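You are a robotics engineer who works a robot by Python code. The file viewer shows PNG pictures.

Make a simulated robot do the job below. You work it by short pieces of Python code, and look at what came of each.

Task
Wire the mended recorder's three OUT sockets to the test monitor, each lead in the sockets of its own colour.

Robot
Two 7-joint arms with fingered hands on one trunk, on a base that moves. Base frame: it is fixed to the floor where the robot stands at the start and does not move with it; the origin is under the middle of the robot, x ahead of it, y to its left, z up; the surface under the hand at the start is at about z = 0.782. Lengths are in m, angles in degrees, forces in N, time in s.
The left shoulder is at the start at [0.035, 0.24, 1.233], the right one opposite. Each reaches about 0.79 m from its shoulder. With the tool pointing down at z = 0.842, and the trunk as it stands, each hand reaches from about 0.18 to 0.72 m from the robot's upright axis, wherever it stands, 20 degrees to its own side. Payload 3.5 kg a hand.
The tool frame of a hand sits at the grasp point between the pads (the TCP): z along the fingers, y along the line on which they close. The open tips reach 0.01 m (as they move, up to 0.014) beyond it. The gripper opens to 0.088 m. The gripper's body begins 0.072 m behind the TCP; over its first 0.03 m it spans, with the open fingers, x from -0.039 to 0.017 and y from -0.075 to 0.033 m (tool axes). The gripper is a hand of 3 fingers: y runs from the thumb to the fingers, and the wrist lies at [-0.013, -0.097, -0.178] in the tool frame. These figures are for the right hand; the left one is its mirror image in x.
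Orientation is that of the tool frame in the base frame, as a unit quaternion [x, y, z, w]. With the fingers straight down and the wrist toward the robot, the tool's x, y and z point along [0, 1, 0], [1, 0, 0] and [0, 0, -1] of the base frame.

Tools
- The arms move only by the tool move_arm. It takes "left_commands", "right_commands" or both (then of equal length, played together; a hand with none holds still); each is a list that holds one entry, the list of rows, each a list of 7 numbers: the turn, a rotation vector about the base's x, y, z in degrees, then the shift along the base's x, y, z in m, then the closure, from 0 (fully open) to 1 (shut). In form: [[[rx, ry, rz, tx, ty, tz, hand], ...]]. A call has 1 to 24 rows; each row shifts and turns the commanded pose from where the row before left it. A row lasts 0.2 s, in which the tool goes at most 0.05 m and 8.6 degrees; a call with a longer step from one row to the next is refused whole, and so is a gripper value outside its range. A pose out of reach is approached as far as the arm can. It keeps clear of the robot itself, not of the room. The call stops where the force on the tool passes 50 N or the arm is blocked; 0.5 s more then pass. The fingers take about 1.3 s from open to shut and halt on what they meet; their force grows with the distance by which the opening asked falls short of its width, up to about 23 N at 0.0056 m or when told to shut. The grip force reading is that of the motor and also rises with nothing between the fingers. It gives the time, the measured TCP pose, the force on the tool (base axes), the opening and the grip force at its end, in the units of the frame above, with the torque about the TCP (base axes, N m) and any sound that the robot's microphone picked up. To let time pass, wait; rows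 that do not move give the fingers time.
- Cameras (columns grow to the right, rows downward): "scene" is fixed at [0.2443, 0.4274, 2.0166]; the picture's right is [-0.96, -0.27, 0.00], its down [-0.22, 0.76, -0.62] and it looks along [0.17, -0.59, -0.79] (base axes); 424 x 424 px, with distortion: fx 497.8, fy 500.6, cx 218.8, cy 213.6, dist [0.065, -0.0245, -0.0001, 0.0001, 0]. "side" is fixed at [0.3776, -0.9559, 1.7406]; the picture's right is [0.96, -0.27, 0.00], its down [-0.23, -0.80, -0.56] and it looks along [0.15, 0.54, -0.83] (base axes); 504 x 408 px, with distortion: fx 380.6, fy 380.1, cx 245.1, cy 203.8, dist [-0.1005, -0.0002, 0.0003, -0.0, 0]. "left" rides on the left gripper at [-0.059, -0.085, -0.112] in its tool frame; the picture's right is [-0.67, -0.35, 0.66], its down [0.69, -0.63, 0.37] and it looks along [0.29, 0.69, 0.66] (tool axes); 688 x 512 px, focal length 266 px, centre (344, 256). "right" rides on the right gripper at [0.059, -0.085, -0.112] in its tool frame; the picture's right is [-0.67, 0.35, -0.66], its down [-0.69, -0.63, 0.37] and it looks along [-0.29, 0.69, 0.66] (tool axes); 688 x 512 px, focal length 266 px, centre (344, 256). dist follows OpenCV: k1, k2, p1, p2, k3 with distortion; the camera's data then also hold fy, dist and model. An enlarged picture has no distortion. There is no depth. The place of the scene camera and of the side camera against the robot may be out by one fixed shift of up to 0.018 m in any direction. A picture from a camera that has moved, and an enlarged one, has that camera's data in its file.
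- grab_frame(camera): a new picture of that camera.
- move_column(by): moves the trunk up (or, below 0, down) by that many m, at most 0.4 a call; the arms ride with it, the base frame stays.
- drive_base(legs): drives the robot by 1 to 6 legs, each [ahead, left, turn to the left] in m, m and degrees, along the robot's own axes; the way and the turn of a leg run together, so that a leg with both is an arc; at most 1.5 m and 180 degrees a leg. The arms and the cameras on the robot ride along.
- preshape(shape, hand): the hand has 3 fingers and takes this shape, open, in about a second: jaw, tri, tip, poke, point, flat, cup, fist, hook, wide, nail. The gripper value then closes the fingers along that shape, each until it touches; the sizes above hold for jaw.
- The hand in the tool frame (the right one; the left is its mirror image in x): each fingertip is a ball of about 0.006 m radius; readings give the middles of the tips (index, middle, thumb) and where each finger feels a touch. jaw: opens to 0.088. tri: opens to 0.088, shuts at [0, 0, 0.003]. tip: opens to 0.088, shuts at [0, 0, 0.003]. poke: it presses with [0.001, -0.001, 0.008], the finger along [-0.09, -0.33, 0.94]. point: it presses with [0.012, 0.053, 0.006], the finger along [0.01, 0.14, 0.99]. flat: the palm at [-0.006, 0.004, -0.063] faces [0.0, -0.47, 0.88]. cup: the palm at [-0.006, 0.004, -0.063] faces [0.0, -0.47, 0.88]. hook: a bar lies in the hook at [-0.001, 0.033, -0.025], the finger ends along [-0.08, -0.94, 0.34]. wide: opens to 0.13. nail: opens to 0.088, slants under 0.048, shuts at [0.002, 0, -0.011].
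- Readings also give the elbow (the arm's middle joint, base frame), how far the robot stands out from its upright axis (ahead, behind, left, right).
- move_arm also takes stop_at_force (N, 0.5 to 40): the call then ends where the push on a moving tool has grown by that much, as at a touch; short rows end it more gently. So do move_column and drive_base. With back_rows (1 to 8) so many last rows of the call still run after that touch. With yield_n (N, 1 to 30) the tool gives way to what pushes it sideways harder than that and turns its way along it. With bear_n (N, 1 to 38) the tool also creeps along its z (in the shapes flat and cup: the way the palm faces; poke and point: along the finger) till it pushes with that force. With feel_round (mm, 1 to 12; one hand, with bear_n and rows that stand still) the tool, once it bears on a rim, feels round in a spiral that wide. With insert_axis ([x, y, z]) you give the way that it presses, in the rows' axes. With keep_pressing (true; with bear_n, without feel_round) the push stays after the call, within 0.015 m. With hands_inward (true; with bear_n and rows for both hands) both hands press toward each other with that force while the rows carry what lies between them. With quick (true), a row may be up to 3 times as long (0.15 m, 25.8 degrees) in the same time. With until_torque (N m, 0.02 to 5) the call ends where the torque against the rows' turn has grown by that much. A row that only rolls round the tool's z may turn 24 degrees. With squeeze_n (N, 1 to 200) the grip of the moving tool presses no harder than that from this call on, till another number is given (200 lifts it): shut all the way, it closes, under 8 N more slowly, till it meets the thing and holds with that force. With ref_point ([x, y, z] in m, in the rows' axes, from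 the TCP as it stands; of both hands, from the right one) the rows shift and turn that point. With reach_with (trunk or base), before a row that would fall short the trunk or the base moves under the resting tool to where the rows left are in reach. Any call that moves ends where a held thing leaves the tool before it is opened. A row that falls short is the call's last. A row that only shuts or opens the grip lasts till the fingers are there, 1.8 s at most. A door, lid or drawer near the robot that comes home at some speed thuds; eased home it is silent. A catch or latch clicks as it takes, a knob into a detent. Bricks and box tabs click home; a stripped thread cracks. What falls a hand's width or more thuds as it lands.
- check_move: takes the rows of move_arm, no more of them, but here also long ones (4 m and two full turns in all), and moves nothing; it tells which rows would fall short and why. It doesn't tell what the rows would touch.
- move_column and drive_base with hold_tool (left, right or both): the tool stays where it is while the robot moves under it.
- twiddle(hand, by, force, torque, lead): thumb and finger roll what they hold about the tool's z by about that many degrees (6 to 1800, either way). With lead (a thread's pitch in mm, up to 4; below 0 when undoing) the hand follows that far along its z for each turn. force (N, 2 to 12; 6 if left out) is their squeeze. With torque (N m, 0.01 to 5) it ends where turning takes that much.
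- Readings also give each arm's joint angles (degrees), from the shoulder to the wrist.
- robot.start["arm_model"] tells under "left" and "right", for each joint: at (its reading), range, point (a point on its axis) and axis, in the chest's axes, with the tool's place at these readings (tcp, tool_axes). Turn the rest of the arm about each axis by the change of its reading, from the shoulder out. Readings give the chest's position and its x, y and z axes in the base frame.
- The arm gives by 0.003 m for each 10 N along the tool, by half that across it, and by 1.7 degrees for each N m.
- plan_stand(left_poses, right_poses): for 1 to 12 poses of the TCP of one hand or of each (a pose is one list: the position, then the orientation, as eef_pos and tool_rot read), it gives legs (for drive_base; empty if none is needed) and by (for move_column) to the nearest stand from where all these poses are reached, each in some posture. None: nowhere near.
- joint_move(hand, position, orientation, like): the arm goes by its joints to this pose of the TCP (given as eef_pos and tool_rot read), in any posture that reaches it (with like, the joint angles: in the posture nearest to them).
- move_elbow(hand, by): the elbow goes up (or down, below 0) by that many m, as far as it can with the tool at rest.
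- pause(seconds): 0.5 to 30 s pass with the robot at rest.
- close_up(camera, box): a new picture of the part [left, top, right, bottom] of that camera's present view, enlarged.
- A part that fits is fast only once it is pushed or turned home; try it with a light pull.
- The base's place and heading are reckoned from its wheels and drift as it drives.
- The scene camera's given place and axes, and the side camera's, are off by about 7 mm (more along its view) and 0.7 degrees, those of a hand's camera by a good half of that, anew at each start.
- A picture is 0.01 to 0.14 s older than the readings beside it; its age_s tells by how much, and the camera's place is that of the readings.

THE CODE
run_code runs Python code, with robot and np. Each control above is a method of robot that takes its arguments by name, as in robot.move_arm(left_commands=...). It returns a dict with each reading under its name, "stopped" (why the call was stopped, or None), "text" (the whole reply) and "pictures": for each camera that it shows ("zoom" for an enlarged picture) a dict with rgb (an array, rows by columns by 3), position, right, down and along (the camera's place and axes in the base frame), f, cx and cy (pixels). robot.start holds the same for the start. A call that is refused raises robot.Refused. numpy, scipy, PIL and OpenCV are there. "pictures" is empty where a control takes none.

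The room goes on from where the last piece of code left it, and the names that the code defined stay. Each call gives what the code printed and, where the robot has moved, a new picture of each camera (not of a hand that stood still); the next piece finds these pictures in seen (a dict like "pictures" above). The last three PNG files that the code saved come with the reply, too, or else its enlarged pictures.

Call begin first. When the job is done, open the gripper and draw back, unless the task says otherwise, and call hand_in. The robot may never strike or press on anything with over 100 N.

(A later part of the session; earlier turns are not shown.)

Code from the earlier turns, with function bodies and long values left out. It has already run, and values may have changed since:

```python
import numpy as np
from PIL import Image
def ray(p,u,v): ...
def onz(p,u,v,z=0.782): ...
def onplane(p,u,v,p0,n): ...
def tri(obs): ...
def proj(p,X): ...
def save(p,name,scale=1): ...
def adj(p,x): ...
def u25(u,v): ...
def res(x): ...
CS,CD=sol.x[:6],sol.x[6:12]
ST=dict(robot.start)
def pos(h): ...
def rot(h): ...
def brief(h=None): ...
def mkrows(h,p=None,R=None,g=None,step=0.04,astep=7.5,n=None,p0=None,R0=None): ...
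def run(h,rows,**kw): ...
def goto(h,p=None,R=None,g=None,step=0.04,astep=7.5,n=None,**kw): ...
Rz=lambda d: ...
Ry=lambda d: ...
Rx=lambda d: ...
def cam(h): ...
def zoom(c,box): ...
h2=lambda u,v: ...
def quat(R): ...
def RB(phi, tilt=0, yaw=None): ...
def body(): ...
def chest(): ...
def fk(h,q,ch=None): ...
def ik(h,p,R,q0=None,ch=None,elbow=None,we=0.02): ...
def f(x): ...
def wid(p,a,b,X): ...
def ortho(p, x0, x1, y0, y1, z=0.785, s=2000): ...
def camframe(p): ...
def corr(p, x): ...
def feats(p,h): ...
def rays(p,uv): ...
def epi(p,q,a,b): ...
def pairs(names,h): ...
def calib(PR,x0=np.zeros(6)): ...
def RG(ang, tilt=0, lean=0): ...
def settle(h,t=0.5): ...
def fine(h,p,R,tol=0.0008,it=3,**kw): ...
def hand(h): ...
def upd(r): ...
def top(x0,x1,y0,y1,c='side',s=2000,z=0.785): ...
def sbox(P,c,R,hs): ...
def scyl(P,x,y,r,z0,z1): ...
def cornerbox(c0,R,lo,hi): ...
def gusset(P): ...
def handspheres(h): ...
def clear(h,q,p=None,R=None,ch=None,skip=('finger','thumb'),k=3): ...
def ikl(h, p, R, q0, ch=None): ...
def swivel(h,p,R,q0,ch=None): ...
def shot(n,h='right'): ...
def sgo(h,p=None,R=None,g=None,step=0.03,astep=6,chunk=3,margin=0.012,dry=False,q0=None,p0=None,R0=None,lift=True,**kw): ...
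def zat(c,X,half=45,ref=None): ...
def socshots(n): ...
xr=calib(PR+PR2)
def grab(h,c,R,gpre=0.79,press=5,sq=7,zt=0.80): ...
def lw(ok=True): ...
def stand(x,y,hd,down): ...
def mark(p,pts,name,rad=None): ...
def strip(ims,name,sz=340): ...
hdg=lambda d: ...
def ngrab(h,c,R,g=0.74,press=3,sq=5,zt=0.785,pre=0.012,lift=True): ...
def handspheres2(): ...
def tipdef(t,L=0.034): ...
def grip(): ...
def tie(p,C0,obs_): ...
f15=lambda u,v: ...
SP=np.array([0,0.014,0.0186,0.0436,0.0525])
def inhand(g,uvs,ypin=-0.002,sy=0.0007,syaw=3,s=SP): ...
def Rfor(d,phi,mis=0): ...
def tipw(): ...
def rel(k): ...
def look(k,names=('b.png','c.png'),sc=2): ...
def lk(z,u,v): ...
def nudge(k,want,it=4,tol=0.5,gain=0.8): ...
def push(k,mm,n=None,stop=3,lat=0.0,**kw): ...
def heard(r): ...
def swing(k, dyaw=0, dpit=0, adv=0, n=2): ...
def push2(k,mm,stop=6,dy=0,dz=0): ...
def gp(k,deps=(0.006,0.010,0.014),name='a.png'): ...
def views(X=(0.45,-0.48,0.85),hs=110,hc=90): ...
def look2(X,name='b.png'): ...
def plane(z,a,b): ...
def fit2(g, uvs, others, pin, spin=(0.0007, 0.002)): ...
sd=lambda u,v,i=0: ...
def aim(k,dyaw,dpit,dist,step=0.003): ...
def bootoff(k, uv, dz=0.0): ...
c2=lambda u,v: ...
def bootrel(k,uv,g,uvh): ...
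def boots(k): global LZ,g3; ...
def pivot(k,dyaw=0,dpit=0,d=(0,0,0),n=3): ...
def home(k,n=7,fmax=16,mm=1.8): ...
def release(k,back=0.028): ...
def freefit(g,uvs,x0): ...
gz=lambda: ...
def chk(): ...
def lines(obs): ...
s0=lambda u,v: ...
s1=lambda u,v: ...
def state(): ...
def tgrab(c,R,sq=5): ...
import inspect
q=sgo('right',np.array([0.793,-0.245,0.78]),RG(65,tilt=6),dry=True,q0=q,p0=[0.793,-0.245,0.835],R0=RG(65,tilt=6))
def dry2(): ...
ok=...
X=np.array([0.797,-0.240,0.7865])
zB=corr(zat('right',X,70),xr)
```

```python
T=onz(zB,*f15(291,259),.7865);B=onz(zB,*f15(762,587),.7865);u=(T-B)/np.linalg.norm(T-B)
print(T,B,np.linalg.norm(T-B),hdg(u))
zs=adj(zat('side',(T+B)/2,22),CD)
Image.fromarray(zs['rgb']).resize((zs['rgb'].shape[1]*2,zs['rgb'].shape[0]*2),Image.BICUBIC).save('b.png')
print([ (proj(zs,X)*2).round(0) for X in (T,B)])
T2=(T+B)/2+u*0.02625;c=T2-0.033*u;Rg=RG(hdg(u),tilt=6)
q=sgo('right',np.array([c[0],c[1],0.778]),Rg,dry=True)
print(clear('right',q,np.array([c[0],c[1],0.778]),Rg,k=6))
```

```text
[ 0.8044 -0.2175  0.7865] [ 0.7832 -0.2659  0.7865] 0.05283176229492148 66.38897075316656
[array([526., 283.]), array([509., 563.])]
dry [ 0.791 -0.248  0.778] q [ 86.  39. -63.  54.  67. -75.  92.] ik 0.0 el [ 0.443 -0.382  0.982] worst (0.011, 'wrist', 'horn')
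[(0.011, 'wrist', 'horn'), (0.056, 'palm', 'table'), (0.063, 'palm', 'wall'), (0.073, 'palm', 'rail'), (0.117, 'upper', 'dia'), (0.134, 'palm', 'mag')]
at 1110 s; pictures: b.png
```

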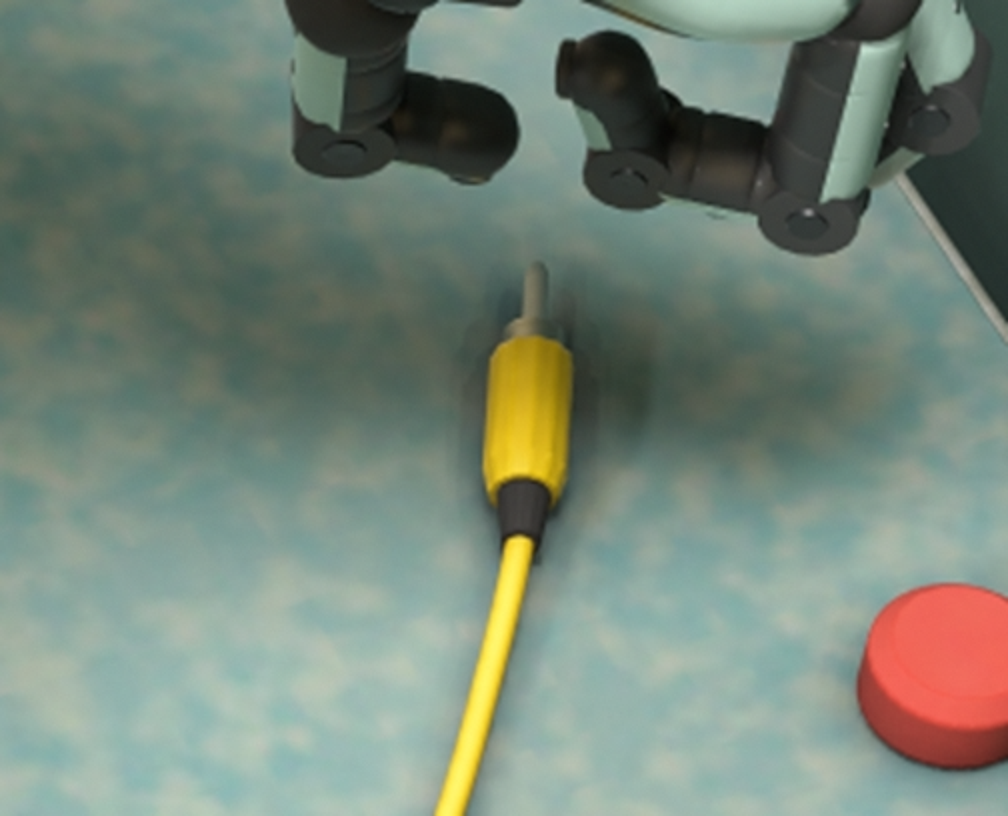

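```python
ok=sgo('right',np.array([c[0],c[1],0.815]),Rg,step=0.012,margin=0.005,lift=False)
off=Rg@[0.002,-0.001,-0.008];p=np.array([c[0]-off[0],c[1]-off[1],0.785])
ok=sgo('right',p+[0,0,0.015],Rg,step=0.008,margin=0.005,lift=False,stop_at_force=4)
hand('right')
zB=corr(zat('right',X,70),xr)
Image.fromarray(zB['rgb']).resize((int(zB['rgb'].shape[1]*1.5),int(zB['rgb'].shape[0]*1.5)),Image.BICUBIC).save('c.png')
print([ (proj(zB,X_)*1.5).round(0) for X_ in (T,B)])
views((0.68,-0.24,0.9),60,50)
```

```text
right at [ 0.7921 -0.248   0.816 ] q [ 88.  41. -61.  57.  70. -81.  93.] el [0.4411, -0.3898, 1.0005] worst (0.041, 'flange', 'horn') now (0.042, 'flange', 'horn')
right at [ 0.7895 -0.2491  0.799 ] q [ 87.  41. -61.  56.  69. -79.  92.] el [0.4382, -0.3947, 0.9944] worst (0.031, 'wrist', 'horn') now (0.031, 'wrist', 'horn')
right p [ 0.7895 -0.2491  0.799 ] w 0.0224 gf 0.1 F None [0.2, 0.3, 0.6] 
   tips [[0.0017, 0.018, -0.0107], [-0.0066, -0.0031, -0.0393], [0.0018, -0.0175, -0.0104]] 
   touch None
[array([255., 218.]), array([789., 634.])]
at 1112 s; pictures: scene, right, side, c.png, b.png
```

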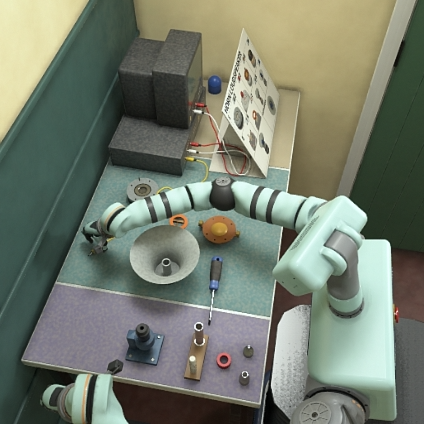

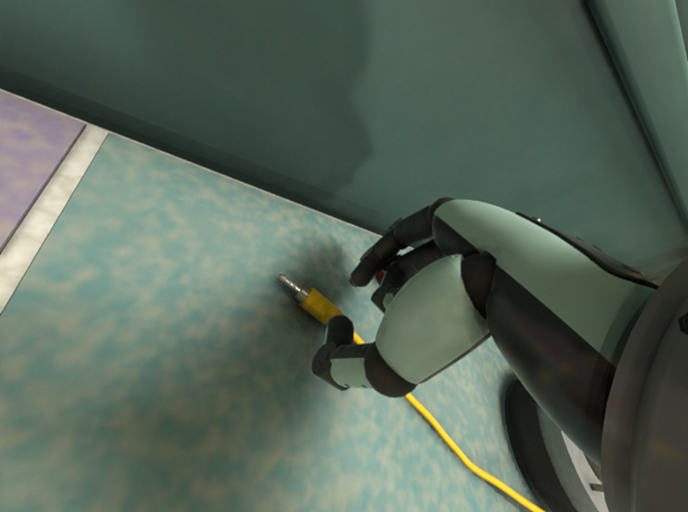

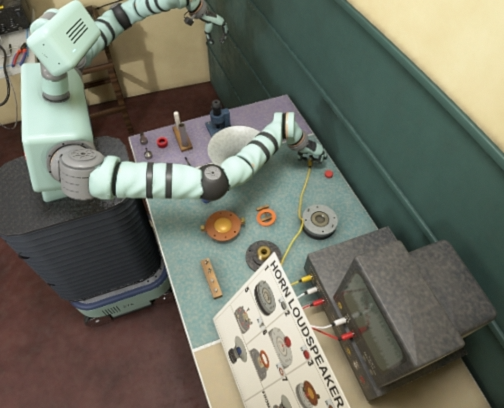

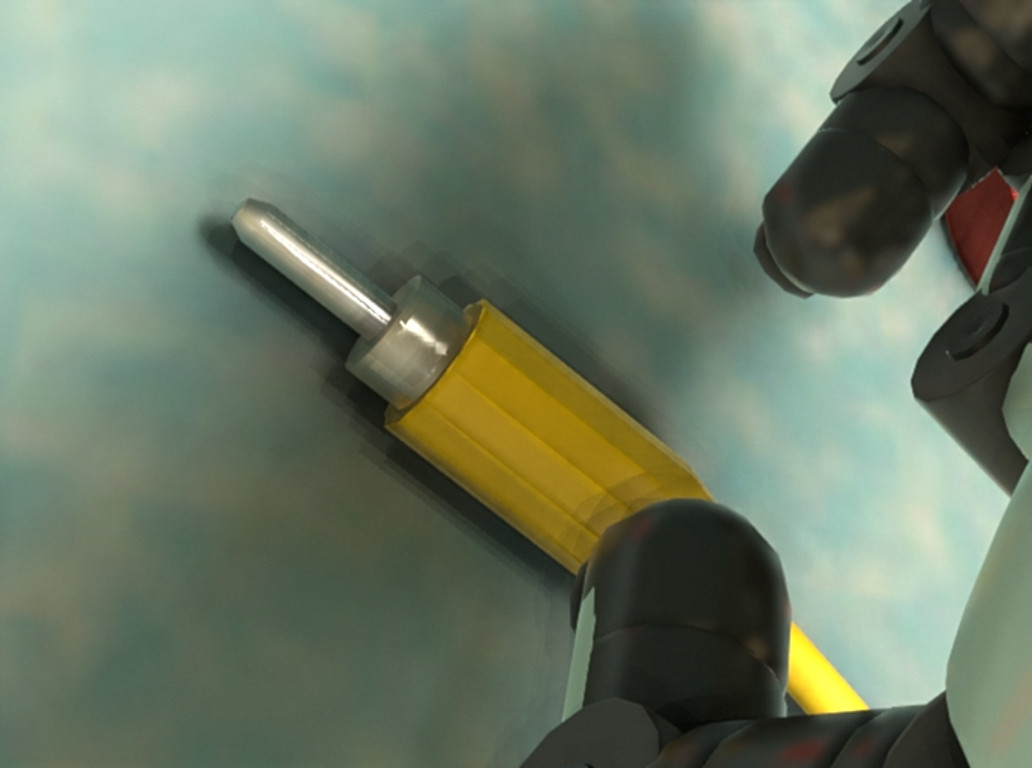

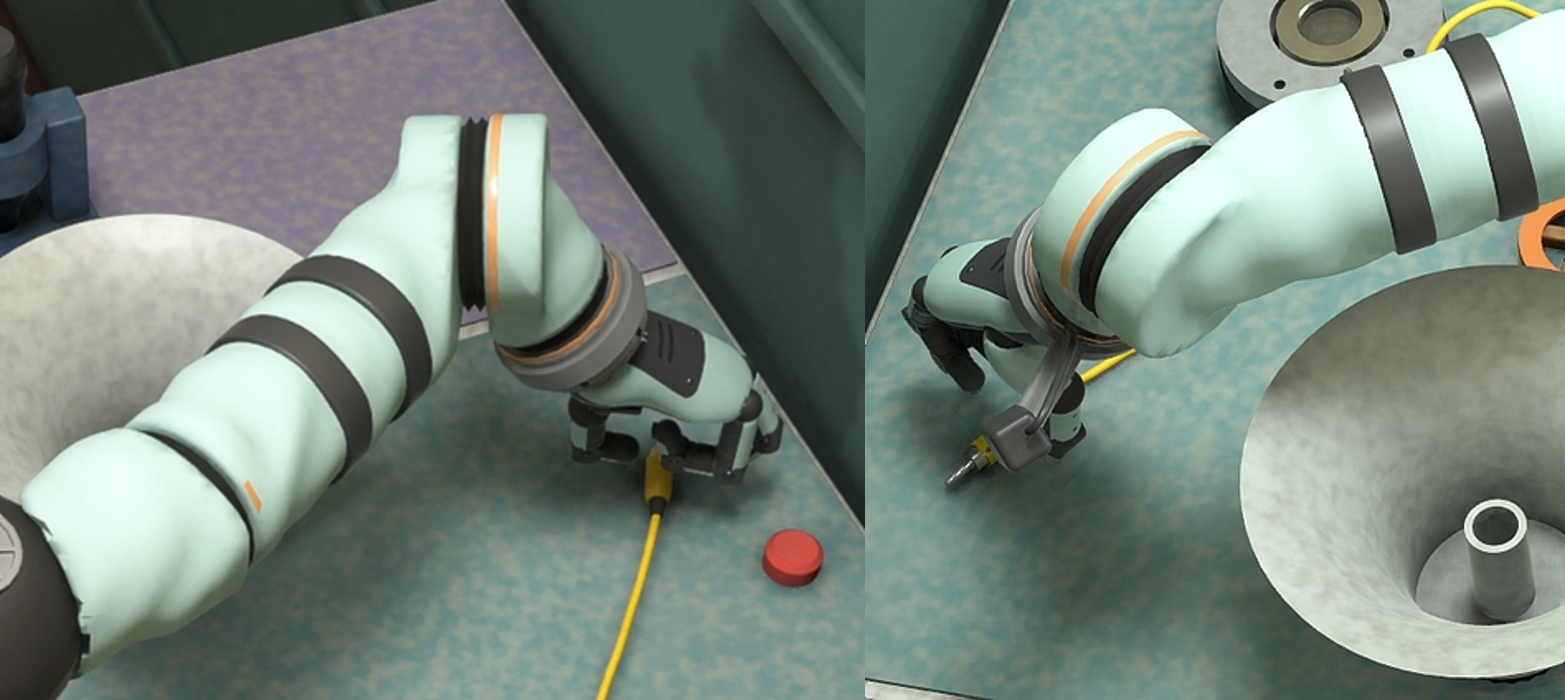

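```python
T3=onz(zB,*f15(240,209),.7865);print(T3,T2,(T3-T2)*1000)
Tm=0.6*T3+0.4*T2;c=Tm-0.033*u
ngrab('right',c,Rg,pre=0)
```

```text
[ 0.8048 -0.2162  0.7865] [ 0.8043 -0.2176  0.7865] [0.4133 1.4509 0.    ]
fine err [ 0.0233 -0.4287 -0.4   ]
stopped: stopped in row 7 (right hand): the force on the tool changed by as much as was asked; the commanded pose now lies on the row's line, as far along as the tool got
right p [ 0.7907 -0.2488  0.7767] w 0.0234 gf 0.0 F [0.87, 0.21, 2.9] [0.8, 1.5, 2.9] 
   tips [[0.0019, 0.0183, -0.0109], [-0.0066, -0.0031, -0.0393], [0.0023, -0.0184, -0.0121]] 
   touch [[0.0043, 0.0152, -0.0048], None, [-0.0022, -0.013, -0.0047]]
right p [ 0.7905 -0.2493  0.777 ] w 0.0091 gf 4.9 F [1.04, -0.47, 3.13] [1.5, -0.6, 3.5] 
   tips [[0.0031, 0.0091, -0.0104], [-0.0066, -0.0031, -0.0393], [0.0023, -0.0119, -0.0124]] 
   touch [[0.0028, 0.0074, -0.005], None, [-0.0002, -0.0071, -0.0094]]
right p [ 0.7904 -0.2492  0.7862] w 0.0058 gf 8.5 F [-0.15, -0.4, -0.28] [-0.4, -0.9, -0.3] 
   tips [[0.0028, 0.0073, -0.0096], [-0.0076, -0.0017, -0.0487], [0.0025, -0.0109, -0.0119]] 
   touch [[0.0029, 0.0039, -0.0109], None, [0.0024, -0.007, -0.0114]]
at 1121 s; pictures: scene, right, side, a.png
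```

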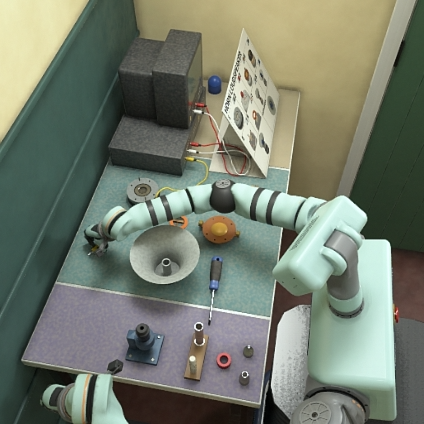

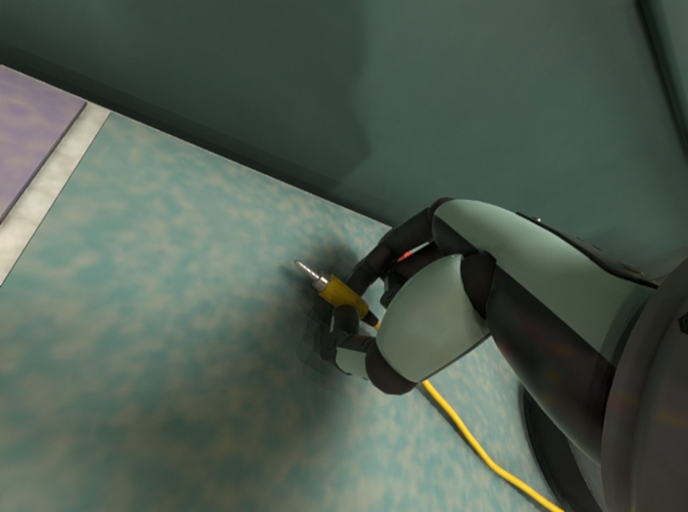

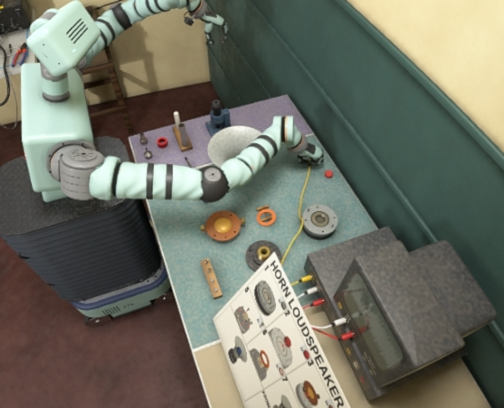

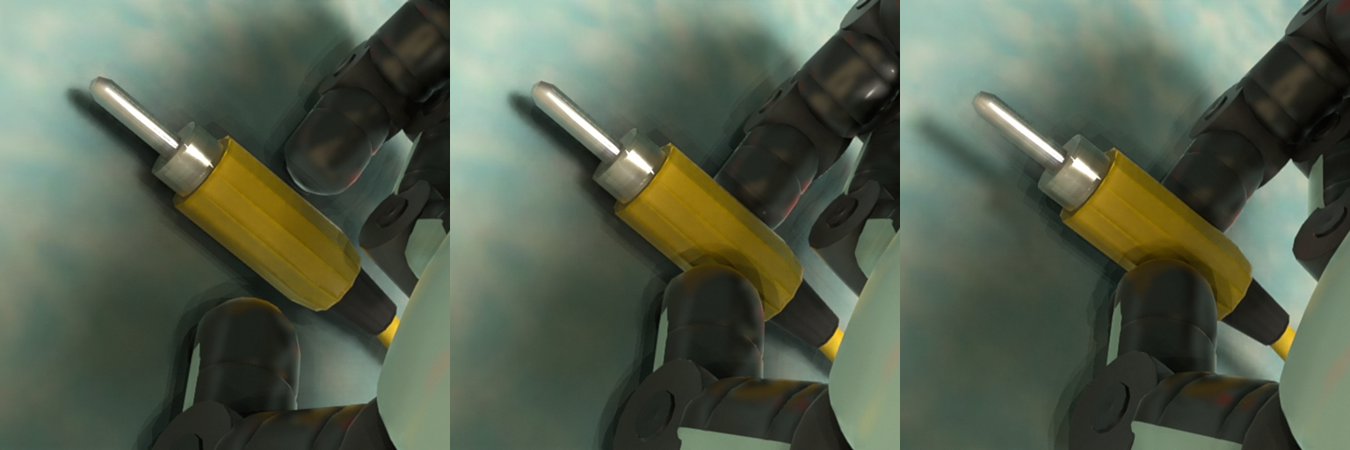

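```python
ims=[]
run('right',[[0,0,0,0,0,0,1.0]]*2,squeeze_n=9)
ok=sgo('right',np.array([0.785,-0.265,0.83]),Rg,step=0.010,astep=4,margin=0.005,lift=False) and chk()
if ok: ok=sgo('right',np.array([0.765,-0.32,0.91]),RG(60,tilt=6),step=0.016,astep=4,lift=False) and chk()
if ok: ok=sgo('right',np.array([0.73,-0.39,0.99]),RG(45,tilt=6),step=0.016,astep=4,lift=False) and chk()
strip(ims,'a.png',400)
views((0.62,-0.48,0.87),90,75)
```

```text
right at [ 0.7845 -0.2641  0.8297] q [ 87.  45. -59.  61.  72. -84.  93.] el [0.4372, -0.4114, 1.0035] worst (0.025, 'wrist', 'horn') now (0.047, 'flange', 'horn')
   w 0.0055 gf 8.9 touch [[0.0026, 0.0041, -0.0115], None, [0.0021, -0.0073, -0.012]]
right at [ 0.7634 -0.3202  0.9096] q [ 90.  56. -55.  71.  81. -98. 100.] el [0.4251, -0.4548, 1.0385] worst (0.054, 'flange', 'horn') now (0.086, 'palm', 'rail')
   w 0.0055 gf 9.0 touch [[0.0024, 0.004, -0.0105], None, [0.0015, -0.0063, -0.0126]]
right at [ 0.7322 -0.3902  0.9894] q [  96.   66.  -56.   75.   94. -115.  116.] el [0.4015, -0.4872, 1.0852] worst (0.095, 'palm', 'rail') now (0.143, 'palm', 'wall')
   w 0.0055 gf 9.2 touch [[0.0033, 0.0035, -0.0106], None, [0.0025, -0.007, -0.0122]]
at 1129 s; pictures: scene, right, side, a.png, b.png
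```

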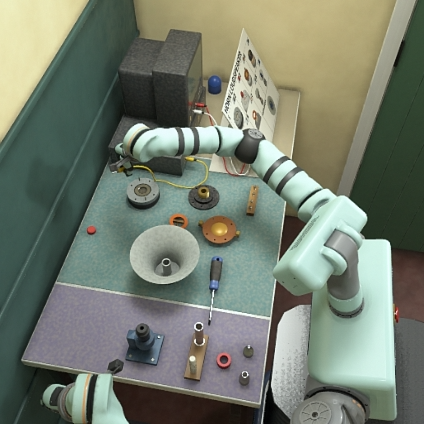

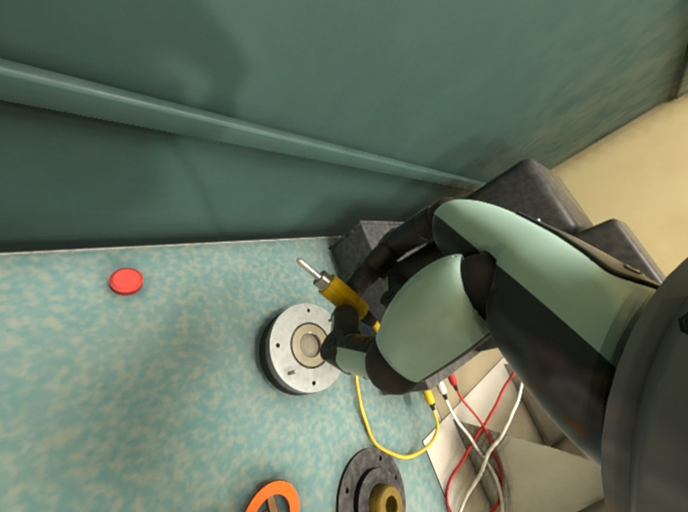

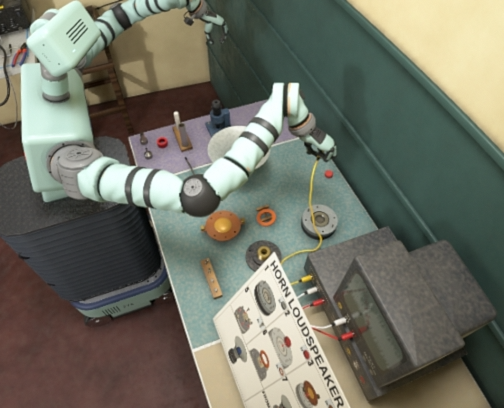

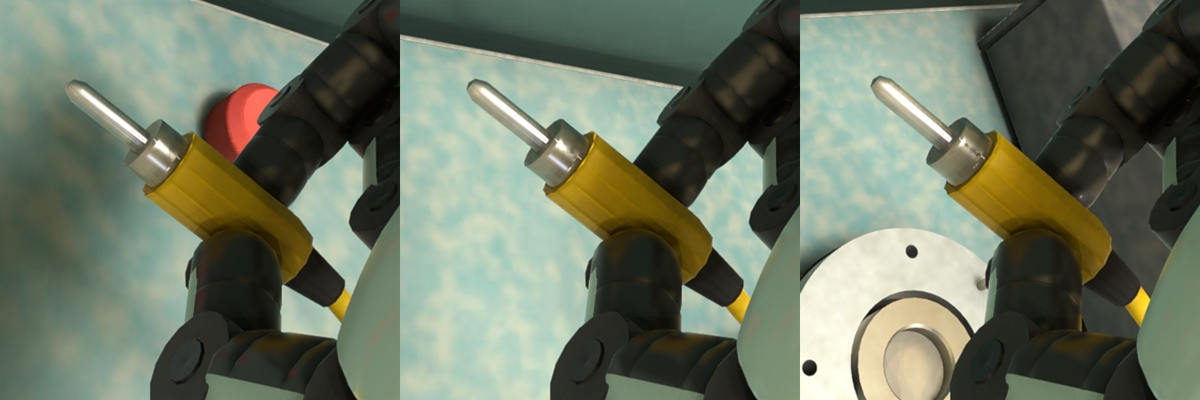

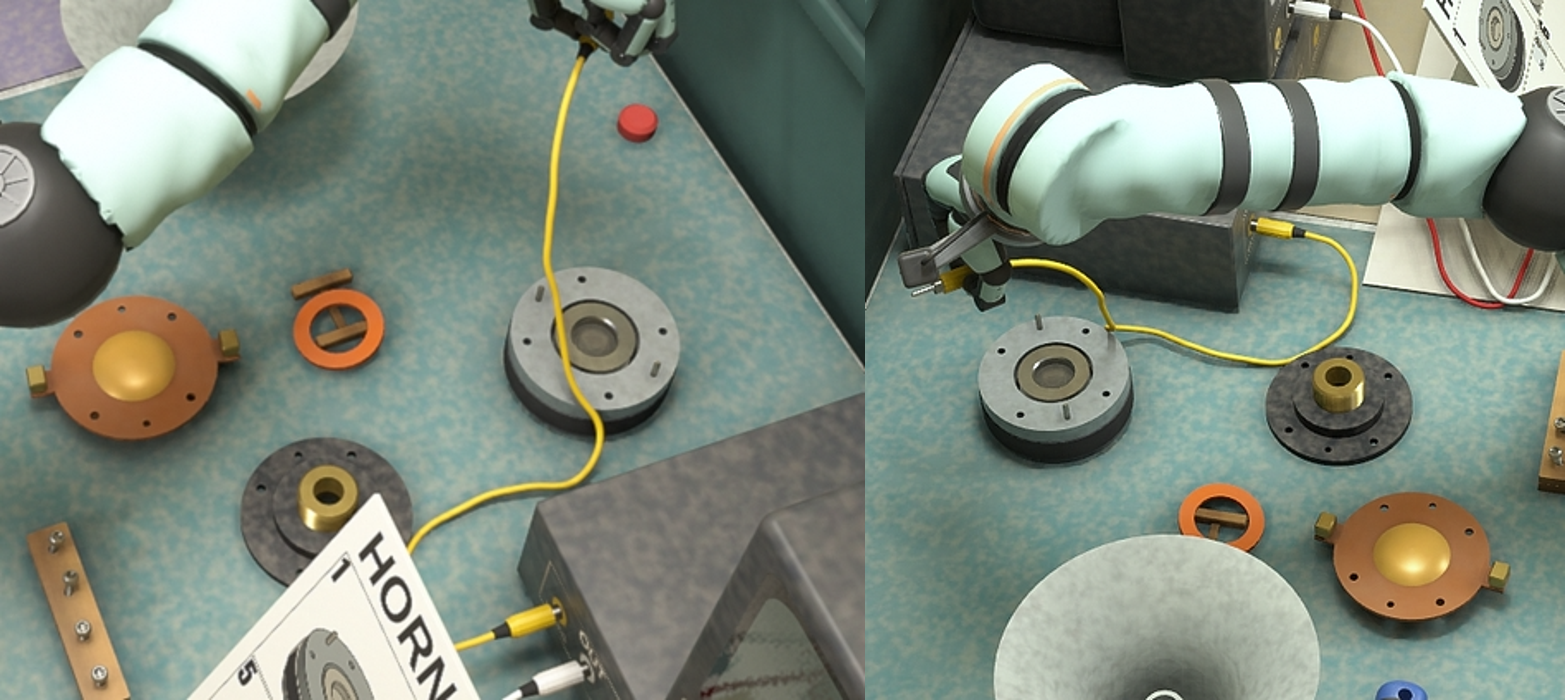

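```python
upd(robot.move_column(by=0.04,hold_tool='both'));body();print(ST['right_elbow'],ST['right_joint angles']);chk()
WP=[((0.67,-0.46,1.02),RB(12,7,25)),((0.615,-0.54,0.99),RB(28,7,12)),((0.612,-0.64,0.965),RB(42,6)),((0.606,-0.70,0.925),RB(42,6)),((0.615,-0.745,0.895),RB(40,6))]
def dryw(WP,q=None):
    p0=pos('right');R0=rot('right')
    for p,R in WP:
        q=sgo('right',np.array(p),R,dry=True,q0=q,p0=p0,R0=R0,step=0.016,astep=4);p0=p;R0=R
dryw(WP)
```

```text
base [0.0104, -0.1014, 5.4] chest [0.0538, -0.0949, 1.0872] tilt 12.6 travel [-0.169, 0.285] out [0.721, 0.245, 0.528, 0.482]
[0.389, -0.4791, 1.1139] [89.9, 61.7, -58.2, 71.5, 87.7, -106.5, 112.7]
   w 0.0055 gf 9.3 touch [[0.0038, 0.0042, -0.0111], None, [0.0023, -0.0073, -0.0118]]
dry [ 0.67 -0.46  1.02] q [  91.   74.  -64.   90.   93. -127.  146.] ik 0.0 el [ 0.355 -0.526  1.137] worst (0.156, 'palm', 'wall')
dry [ 0.615 -0.54   0.99 ] q [  86.   83.  -74.  102.   91. -141.  170.] ik 0.0 el [ 0.321 -0.557  1.134] worst (0.12, 'palm', 'board')
dry [ 0.612 -0.64   0.965] q [  79.   82.  -79.   90.   74. -135.  167.] ik 0.0 el [ 0.316 -0.564  1.112] worst (0.055, 'palm', 'board')
dry [ 0.606 -0.7    0.925] q [  74.   84.  -82.   83.   62. -117.  159.] ik 0.0 el [ 0.305 -0.573  1.103] worst (0.042, 'palm', 'board')
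dry [ 0.615 -0.745  0.895] q [  72.   81.  -84.   71.   55. -101.  151.] ik 0.0 el [ 0.311 -0.569  1.088] worst (0.039, 'palm', 'mon')
at 1131 s; pictures: scene, side, 1811_zoom.png
```

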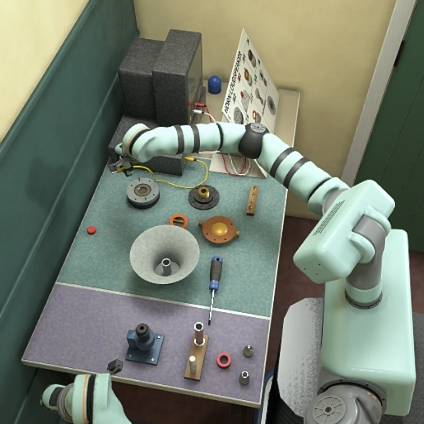

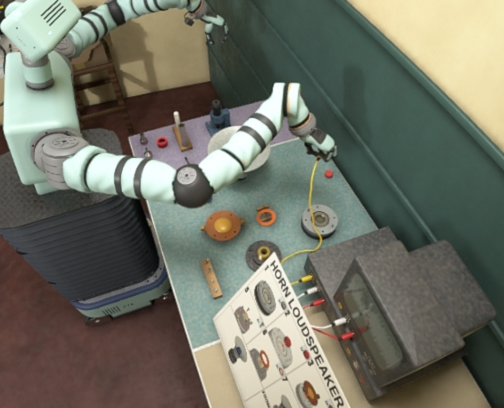

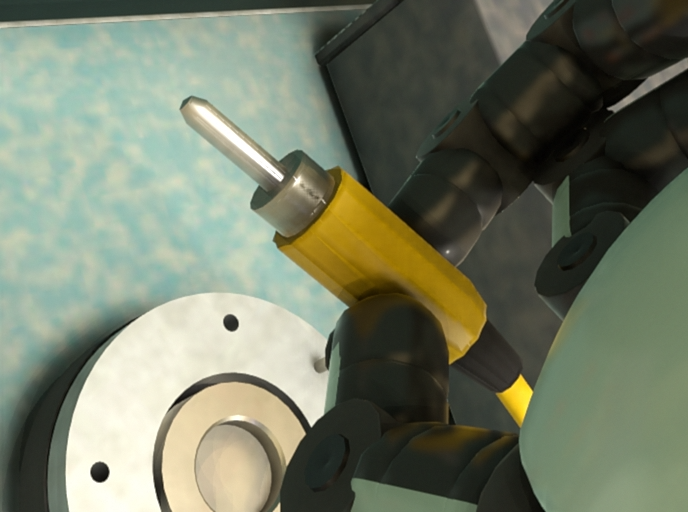

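```python
for i in range(2):
    upd(robot.move_elbow(hand='right',by=-0.04));print(ST['right_elbow'],ST['right_joint angles']);chk()
dryw(WP)
print([j['range'] for j in robot.start['arm_model']['right']['joints']] if 'joints' in robot.start['arm_model']['right'] else robot.start['arm_model']['right'].keys())
```

```text
[0.3963, -0.4706, 1.0784] [81.6, 55.9, -40.0, 71.1, 80.5, -116.2, 111.3]
   w 0.0055 gf 9.4 touch [[0.0035, 0.0032, -0.011], None, [0.0014, -0.0065, -0.0112]]
[0.4051, -0.4445, 1.0327] [75.4, 46.2, -20.0, 70.8, 69.2, -126.4, 107.2]
   w 0.0055 gf 8.9 touch [[0.0028, 0.0035, -0.011], None, [0.0016, -0.0072, -0.0121]]
dry [ 0.67 -0.46  1.02] q [  66.   50.  -13.   89.   76. -158.  140.] ik 0.0 el [ 0.381 -0.477  1.007] worst (0.138, 'upper', 'strip')
dry [ 0.615 -0.54   0.99 ] q [  50.   53.  -10.  100.   62. -164.  147.] ik 0.0014 el [ 0.332 -0.514  0.961] worst (0.097, 'upper', 'strip')
dry [ 0.612 -0.64   0.965] q [  48.   68.  -28.   88.   49. -142.  147.] ik 0.0 el [ 0.303 -0.561  1.006] worst (0.055, 'palm', 'board')
dry [ 0.606 -0.7    0.925] q [  45.   74.  -34.   82.   43. -123.  144.] ik 0.0 el [ 0.284 -0.578  1.019] worst (0.042, 'palm', 'board')
dry [ 0.615 -0.745  0.895] q [  47.   74.  -39.   70.   38. -106.  138.] ik 0.0 el [ 0.289 -0.574  1.02 ] worst (0.039, 'palm', 'mon')
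dict_keys(['at', 'range', 'point', 'axis', 'slides', 'tcp', 'tool_axes'])
at 1132 s; pictures: scene, side, 1814_zoom.png, 1816_zoom.png
```

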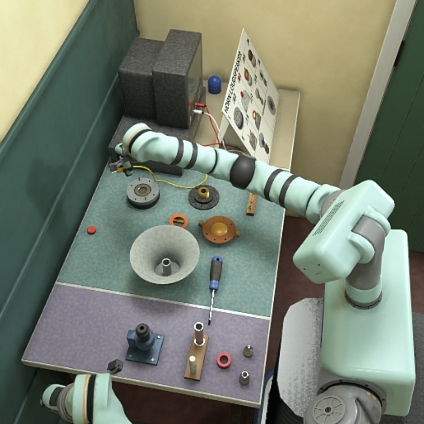

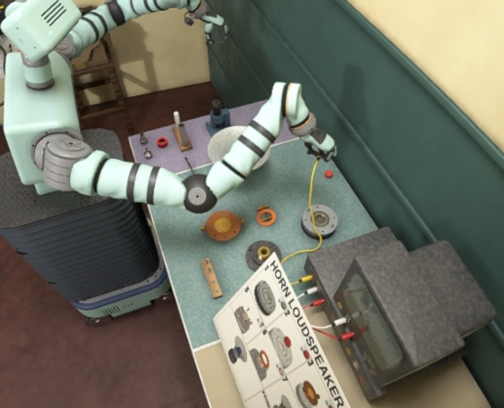

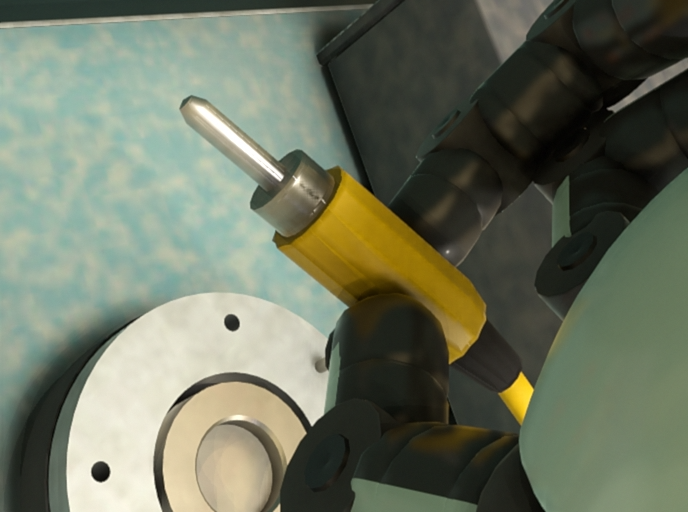

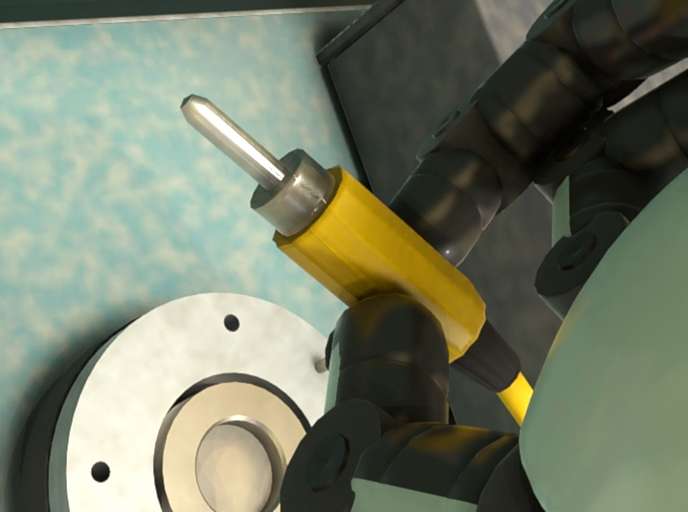

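```python
upd(robot.move_elbow(hand='right',by=0.02));print(ST['right_elbow'],ST['right_joint angles'])
ims=[]
ok=sgo('right',np.array((0.67,-0.47,1.02)),RB(15,7,25),step=0.016,astep=4,lift=False) and chk()
if ok: ok=sgo('right',np.array((0.625,-0.55,1.0)),RB(30,7,12),step=0.016,astep=4,lift=False) and chk()
strip(ims,'a.png',400)
views((0.57,-0.55,0.87),80,65)
```

```text
[0.3971, -0.4625, 1.0547] [78.0, 51.4, -30.3, 70.9, 75.1, -121.3, 109.8]
right at [ 0.6684 -0.4706  1.021 ] q [  71.   63.  -31.   91.   84. -147.  145.] el [0.3605, -0.519, 1.0586] worst (0.139, 'upper', 'board') now (0.139, 'upper', 'board')
   w 0.0057 gf 8.9 touch [[0.0031, 0.0045, -0.0112], None, [0.0024, -0.0072, -0.011]]
right at [ 0.6263 -0.5512  0.999 ] q [  60.   71.  -33.   98.   79. -157.  161.] el [0.3212, -0.5551, 1.0456] worst (0.119, 'palm', 'board') now (0.119, 'palm', 'board')
   w 0.0057 gf 9.1 touch [[0.0034, 0.0037, -0.0114], None, [0.003, -0.0076, -0.0112]]
at 1138 s; pictures: scene, right, side, a.png, b.png
```

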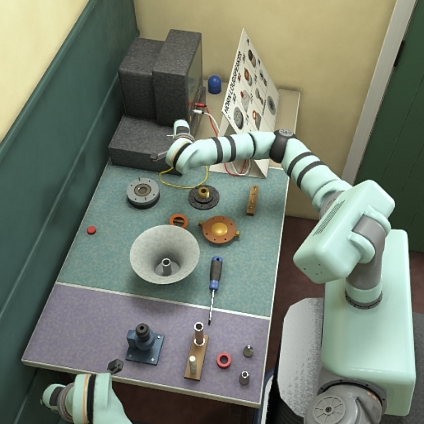

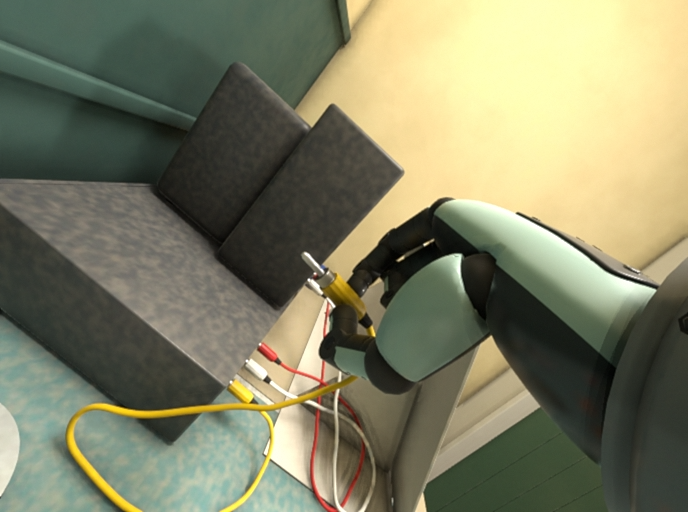

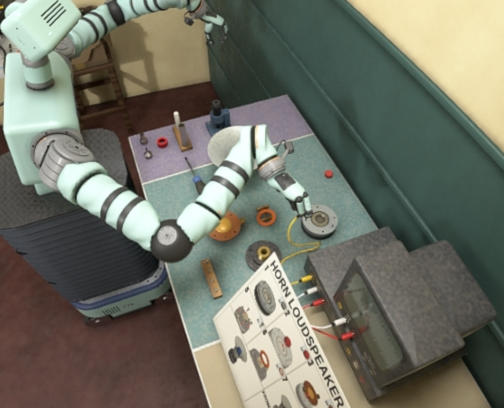

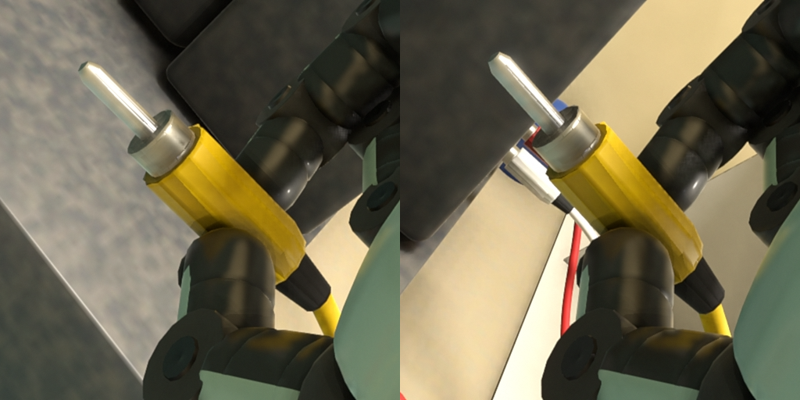

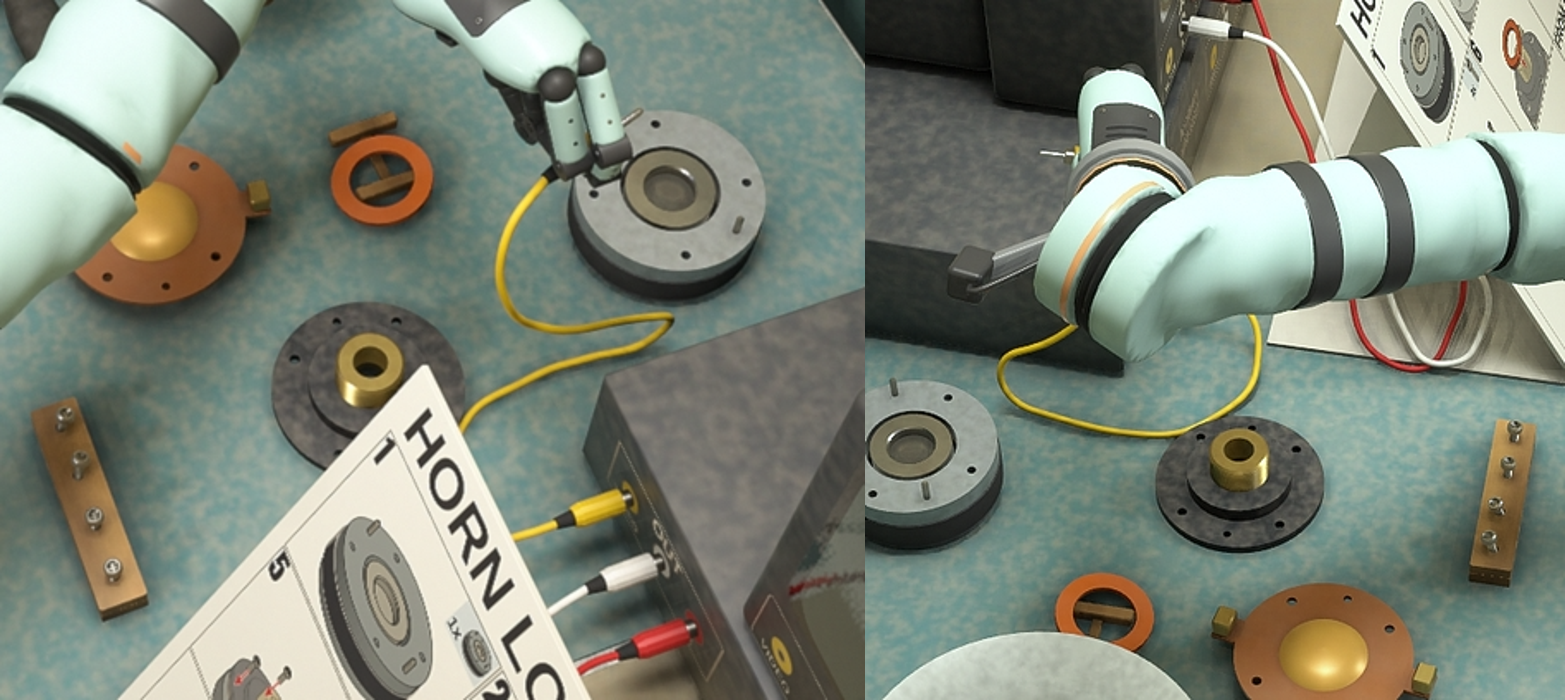

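```python
run('right',[[0,0,0,0,0,0,1.0]]*2,squeeze_n=10)
ims=[]
ok=sgo('right',np.array((0.612,-0.62,0.975)),RB(40,6),step=0.014,astep=3,lift=False) and chk()
if ok: ok=sgo('right',np.array((0.606,-0.67,0.945)),RB(42,6),step=0.014,astep=3,lift=False) and chk()
strip(ims,'a.png',400)
views((0.60,-0.62,0.87),70,55)
```

```text
right at [ 0.6121 -0.6184  0.9758] q [  56.   73.  -38.   91.   67. -152.  160.] el [0.3098, -0.5647, 1.0401] worst (0.067, 'palm', 'board') now (0.068, 'palm', 'board')
   w 0.005 gf 9.8 touch [[0.0019, 0.0039, -0.0105], None, [0.0021, -0.0077, -0.0105]]
right at [ 0.6062 -0.6712  0.9451] q [  53.   78.  -46.   87.   56. -132.  154.] el [0.287, -0.5797, 1.0547] worst (0.039, 'palm', 'board') now (0.039, 'palm', 'board')
   w 0.005 gf 10.2 touch [[0.0031, 0.0036, -0.0111], None, [0.0018, -0.0067, -0.0111]]
at 1145 s; pictures: scene, right, side, a.png, b.png
```

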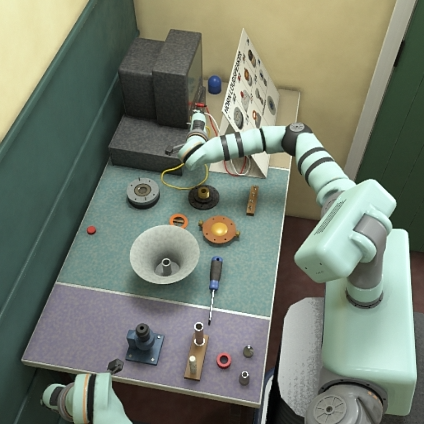

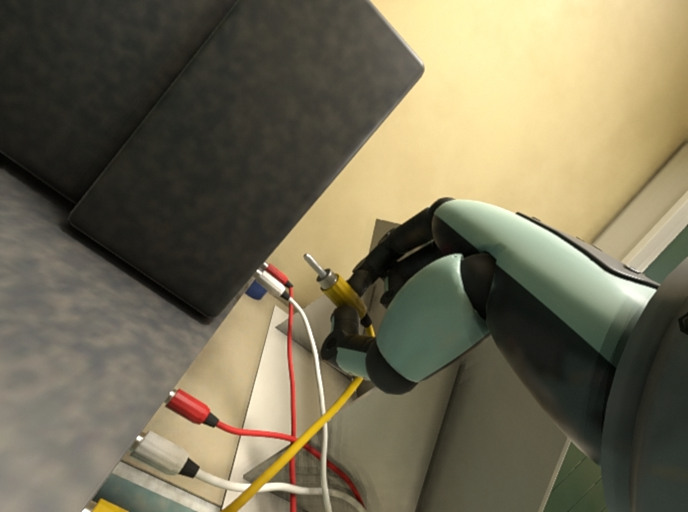

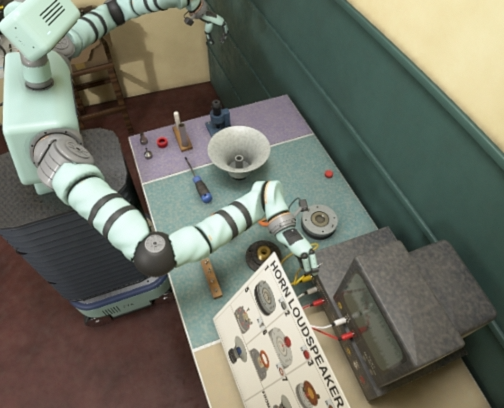

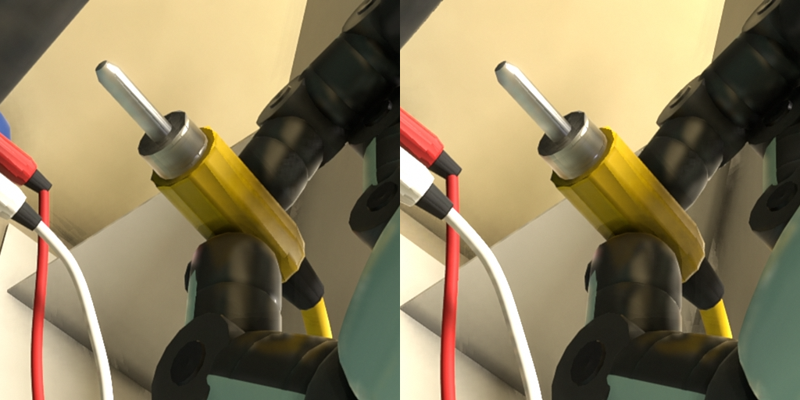

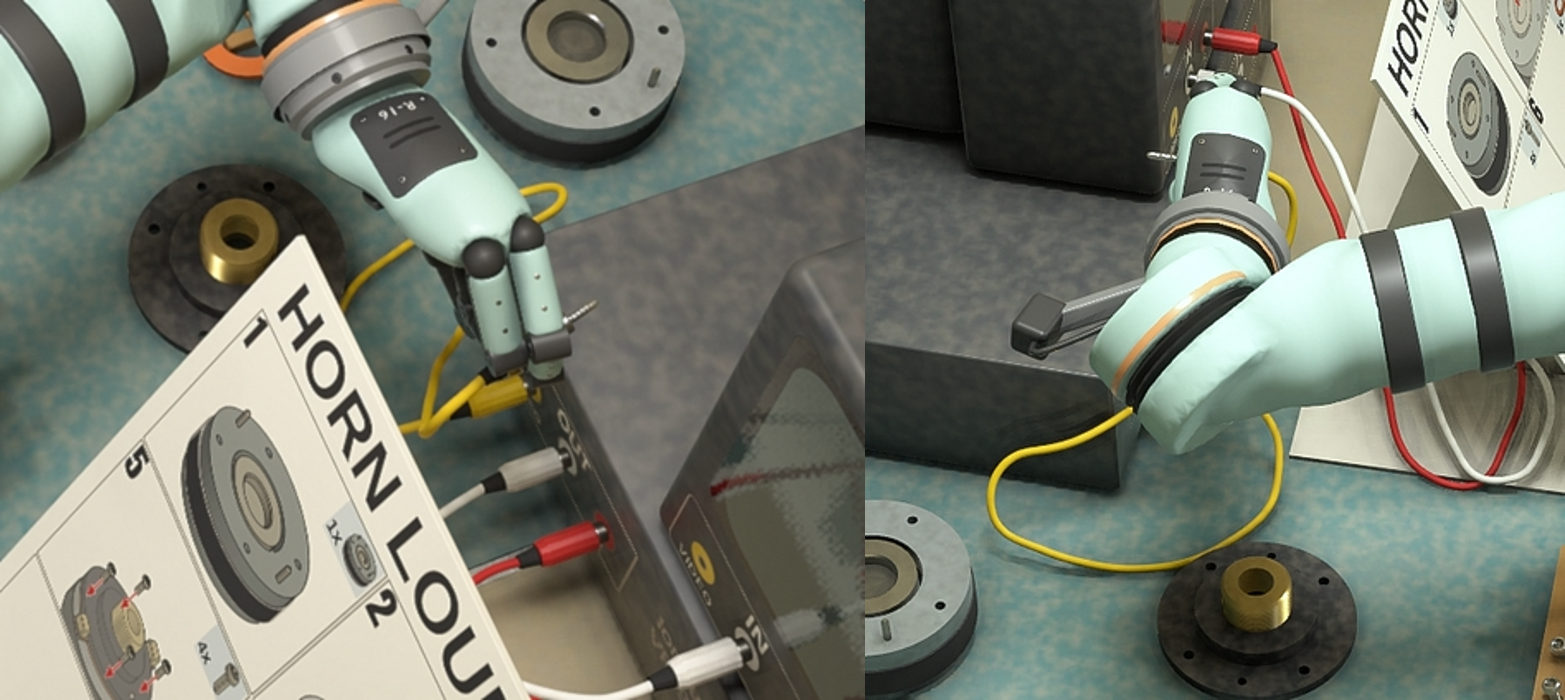

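```python
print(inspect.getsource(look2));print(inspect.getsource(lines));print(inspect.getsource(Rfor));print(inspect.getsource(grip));print(SP);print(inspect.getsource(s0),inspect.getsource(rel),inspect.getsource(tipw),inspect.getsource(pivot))
X=pos('right')+rot('right')@[0.02,0,-0.015]
LZ=look2(X,'b.png')
zG=corr(zat('right',X,60),xr)
Image.fromarray(zG['rgb']).resize((int(zG['rgb'].shape[1]*1.5),int(zG['rgb'].shape[0]*1.5)),Image.BICUBIC).save('c.png')
```

```text
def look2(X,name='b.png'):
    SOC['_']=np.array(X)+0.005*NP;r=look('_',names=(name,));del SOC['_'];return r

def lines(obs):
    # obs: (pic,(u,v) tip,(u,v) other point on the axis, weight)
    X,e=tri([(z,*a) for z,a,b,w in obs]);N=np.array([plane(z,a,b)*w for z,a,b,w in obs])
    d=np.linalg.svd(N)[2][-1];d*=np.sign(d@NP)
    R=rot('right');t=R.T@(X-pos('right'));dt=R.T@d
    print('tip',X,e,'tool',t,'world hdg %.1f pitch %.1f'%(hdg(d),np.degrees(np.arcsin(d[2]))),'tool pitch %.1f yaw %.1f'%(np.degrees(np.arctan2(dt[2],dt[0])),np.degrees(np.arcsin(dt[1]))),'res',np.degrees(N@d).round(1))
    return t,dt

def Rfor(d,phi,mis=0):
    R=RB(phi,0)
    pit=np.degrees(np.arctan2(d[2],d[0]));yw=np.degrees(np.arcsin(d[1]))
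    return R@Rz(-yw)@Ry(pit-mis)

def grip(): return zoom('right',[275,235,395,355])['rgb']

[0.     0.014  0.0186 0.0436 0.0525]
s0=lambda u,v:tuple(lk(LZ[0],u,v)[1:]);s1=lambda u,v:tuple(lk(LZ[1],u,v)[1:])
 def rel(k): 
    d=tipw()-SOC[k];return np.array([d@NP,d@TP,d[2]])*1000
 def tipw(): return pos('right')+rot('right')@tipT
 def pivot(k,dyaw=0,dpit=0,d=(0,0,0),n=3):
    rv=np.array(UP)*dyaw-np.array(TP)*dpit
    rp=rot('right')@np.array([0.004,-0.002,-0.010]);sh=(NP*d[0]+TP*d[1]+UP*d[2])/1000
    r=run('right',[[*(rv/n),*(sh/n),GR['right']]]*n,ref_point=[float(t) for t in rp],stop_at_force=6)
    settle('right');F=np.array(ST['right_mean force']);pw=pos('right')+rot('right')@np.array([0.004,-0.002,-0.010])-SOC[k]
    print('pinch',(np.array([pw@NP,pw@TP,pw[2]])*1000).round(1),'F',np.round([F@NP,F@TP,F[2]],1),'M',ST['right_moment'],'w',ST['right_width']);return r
at 1145 s; pictures: b.png, c.png
```

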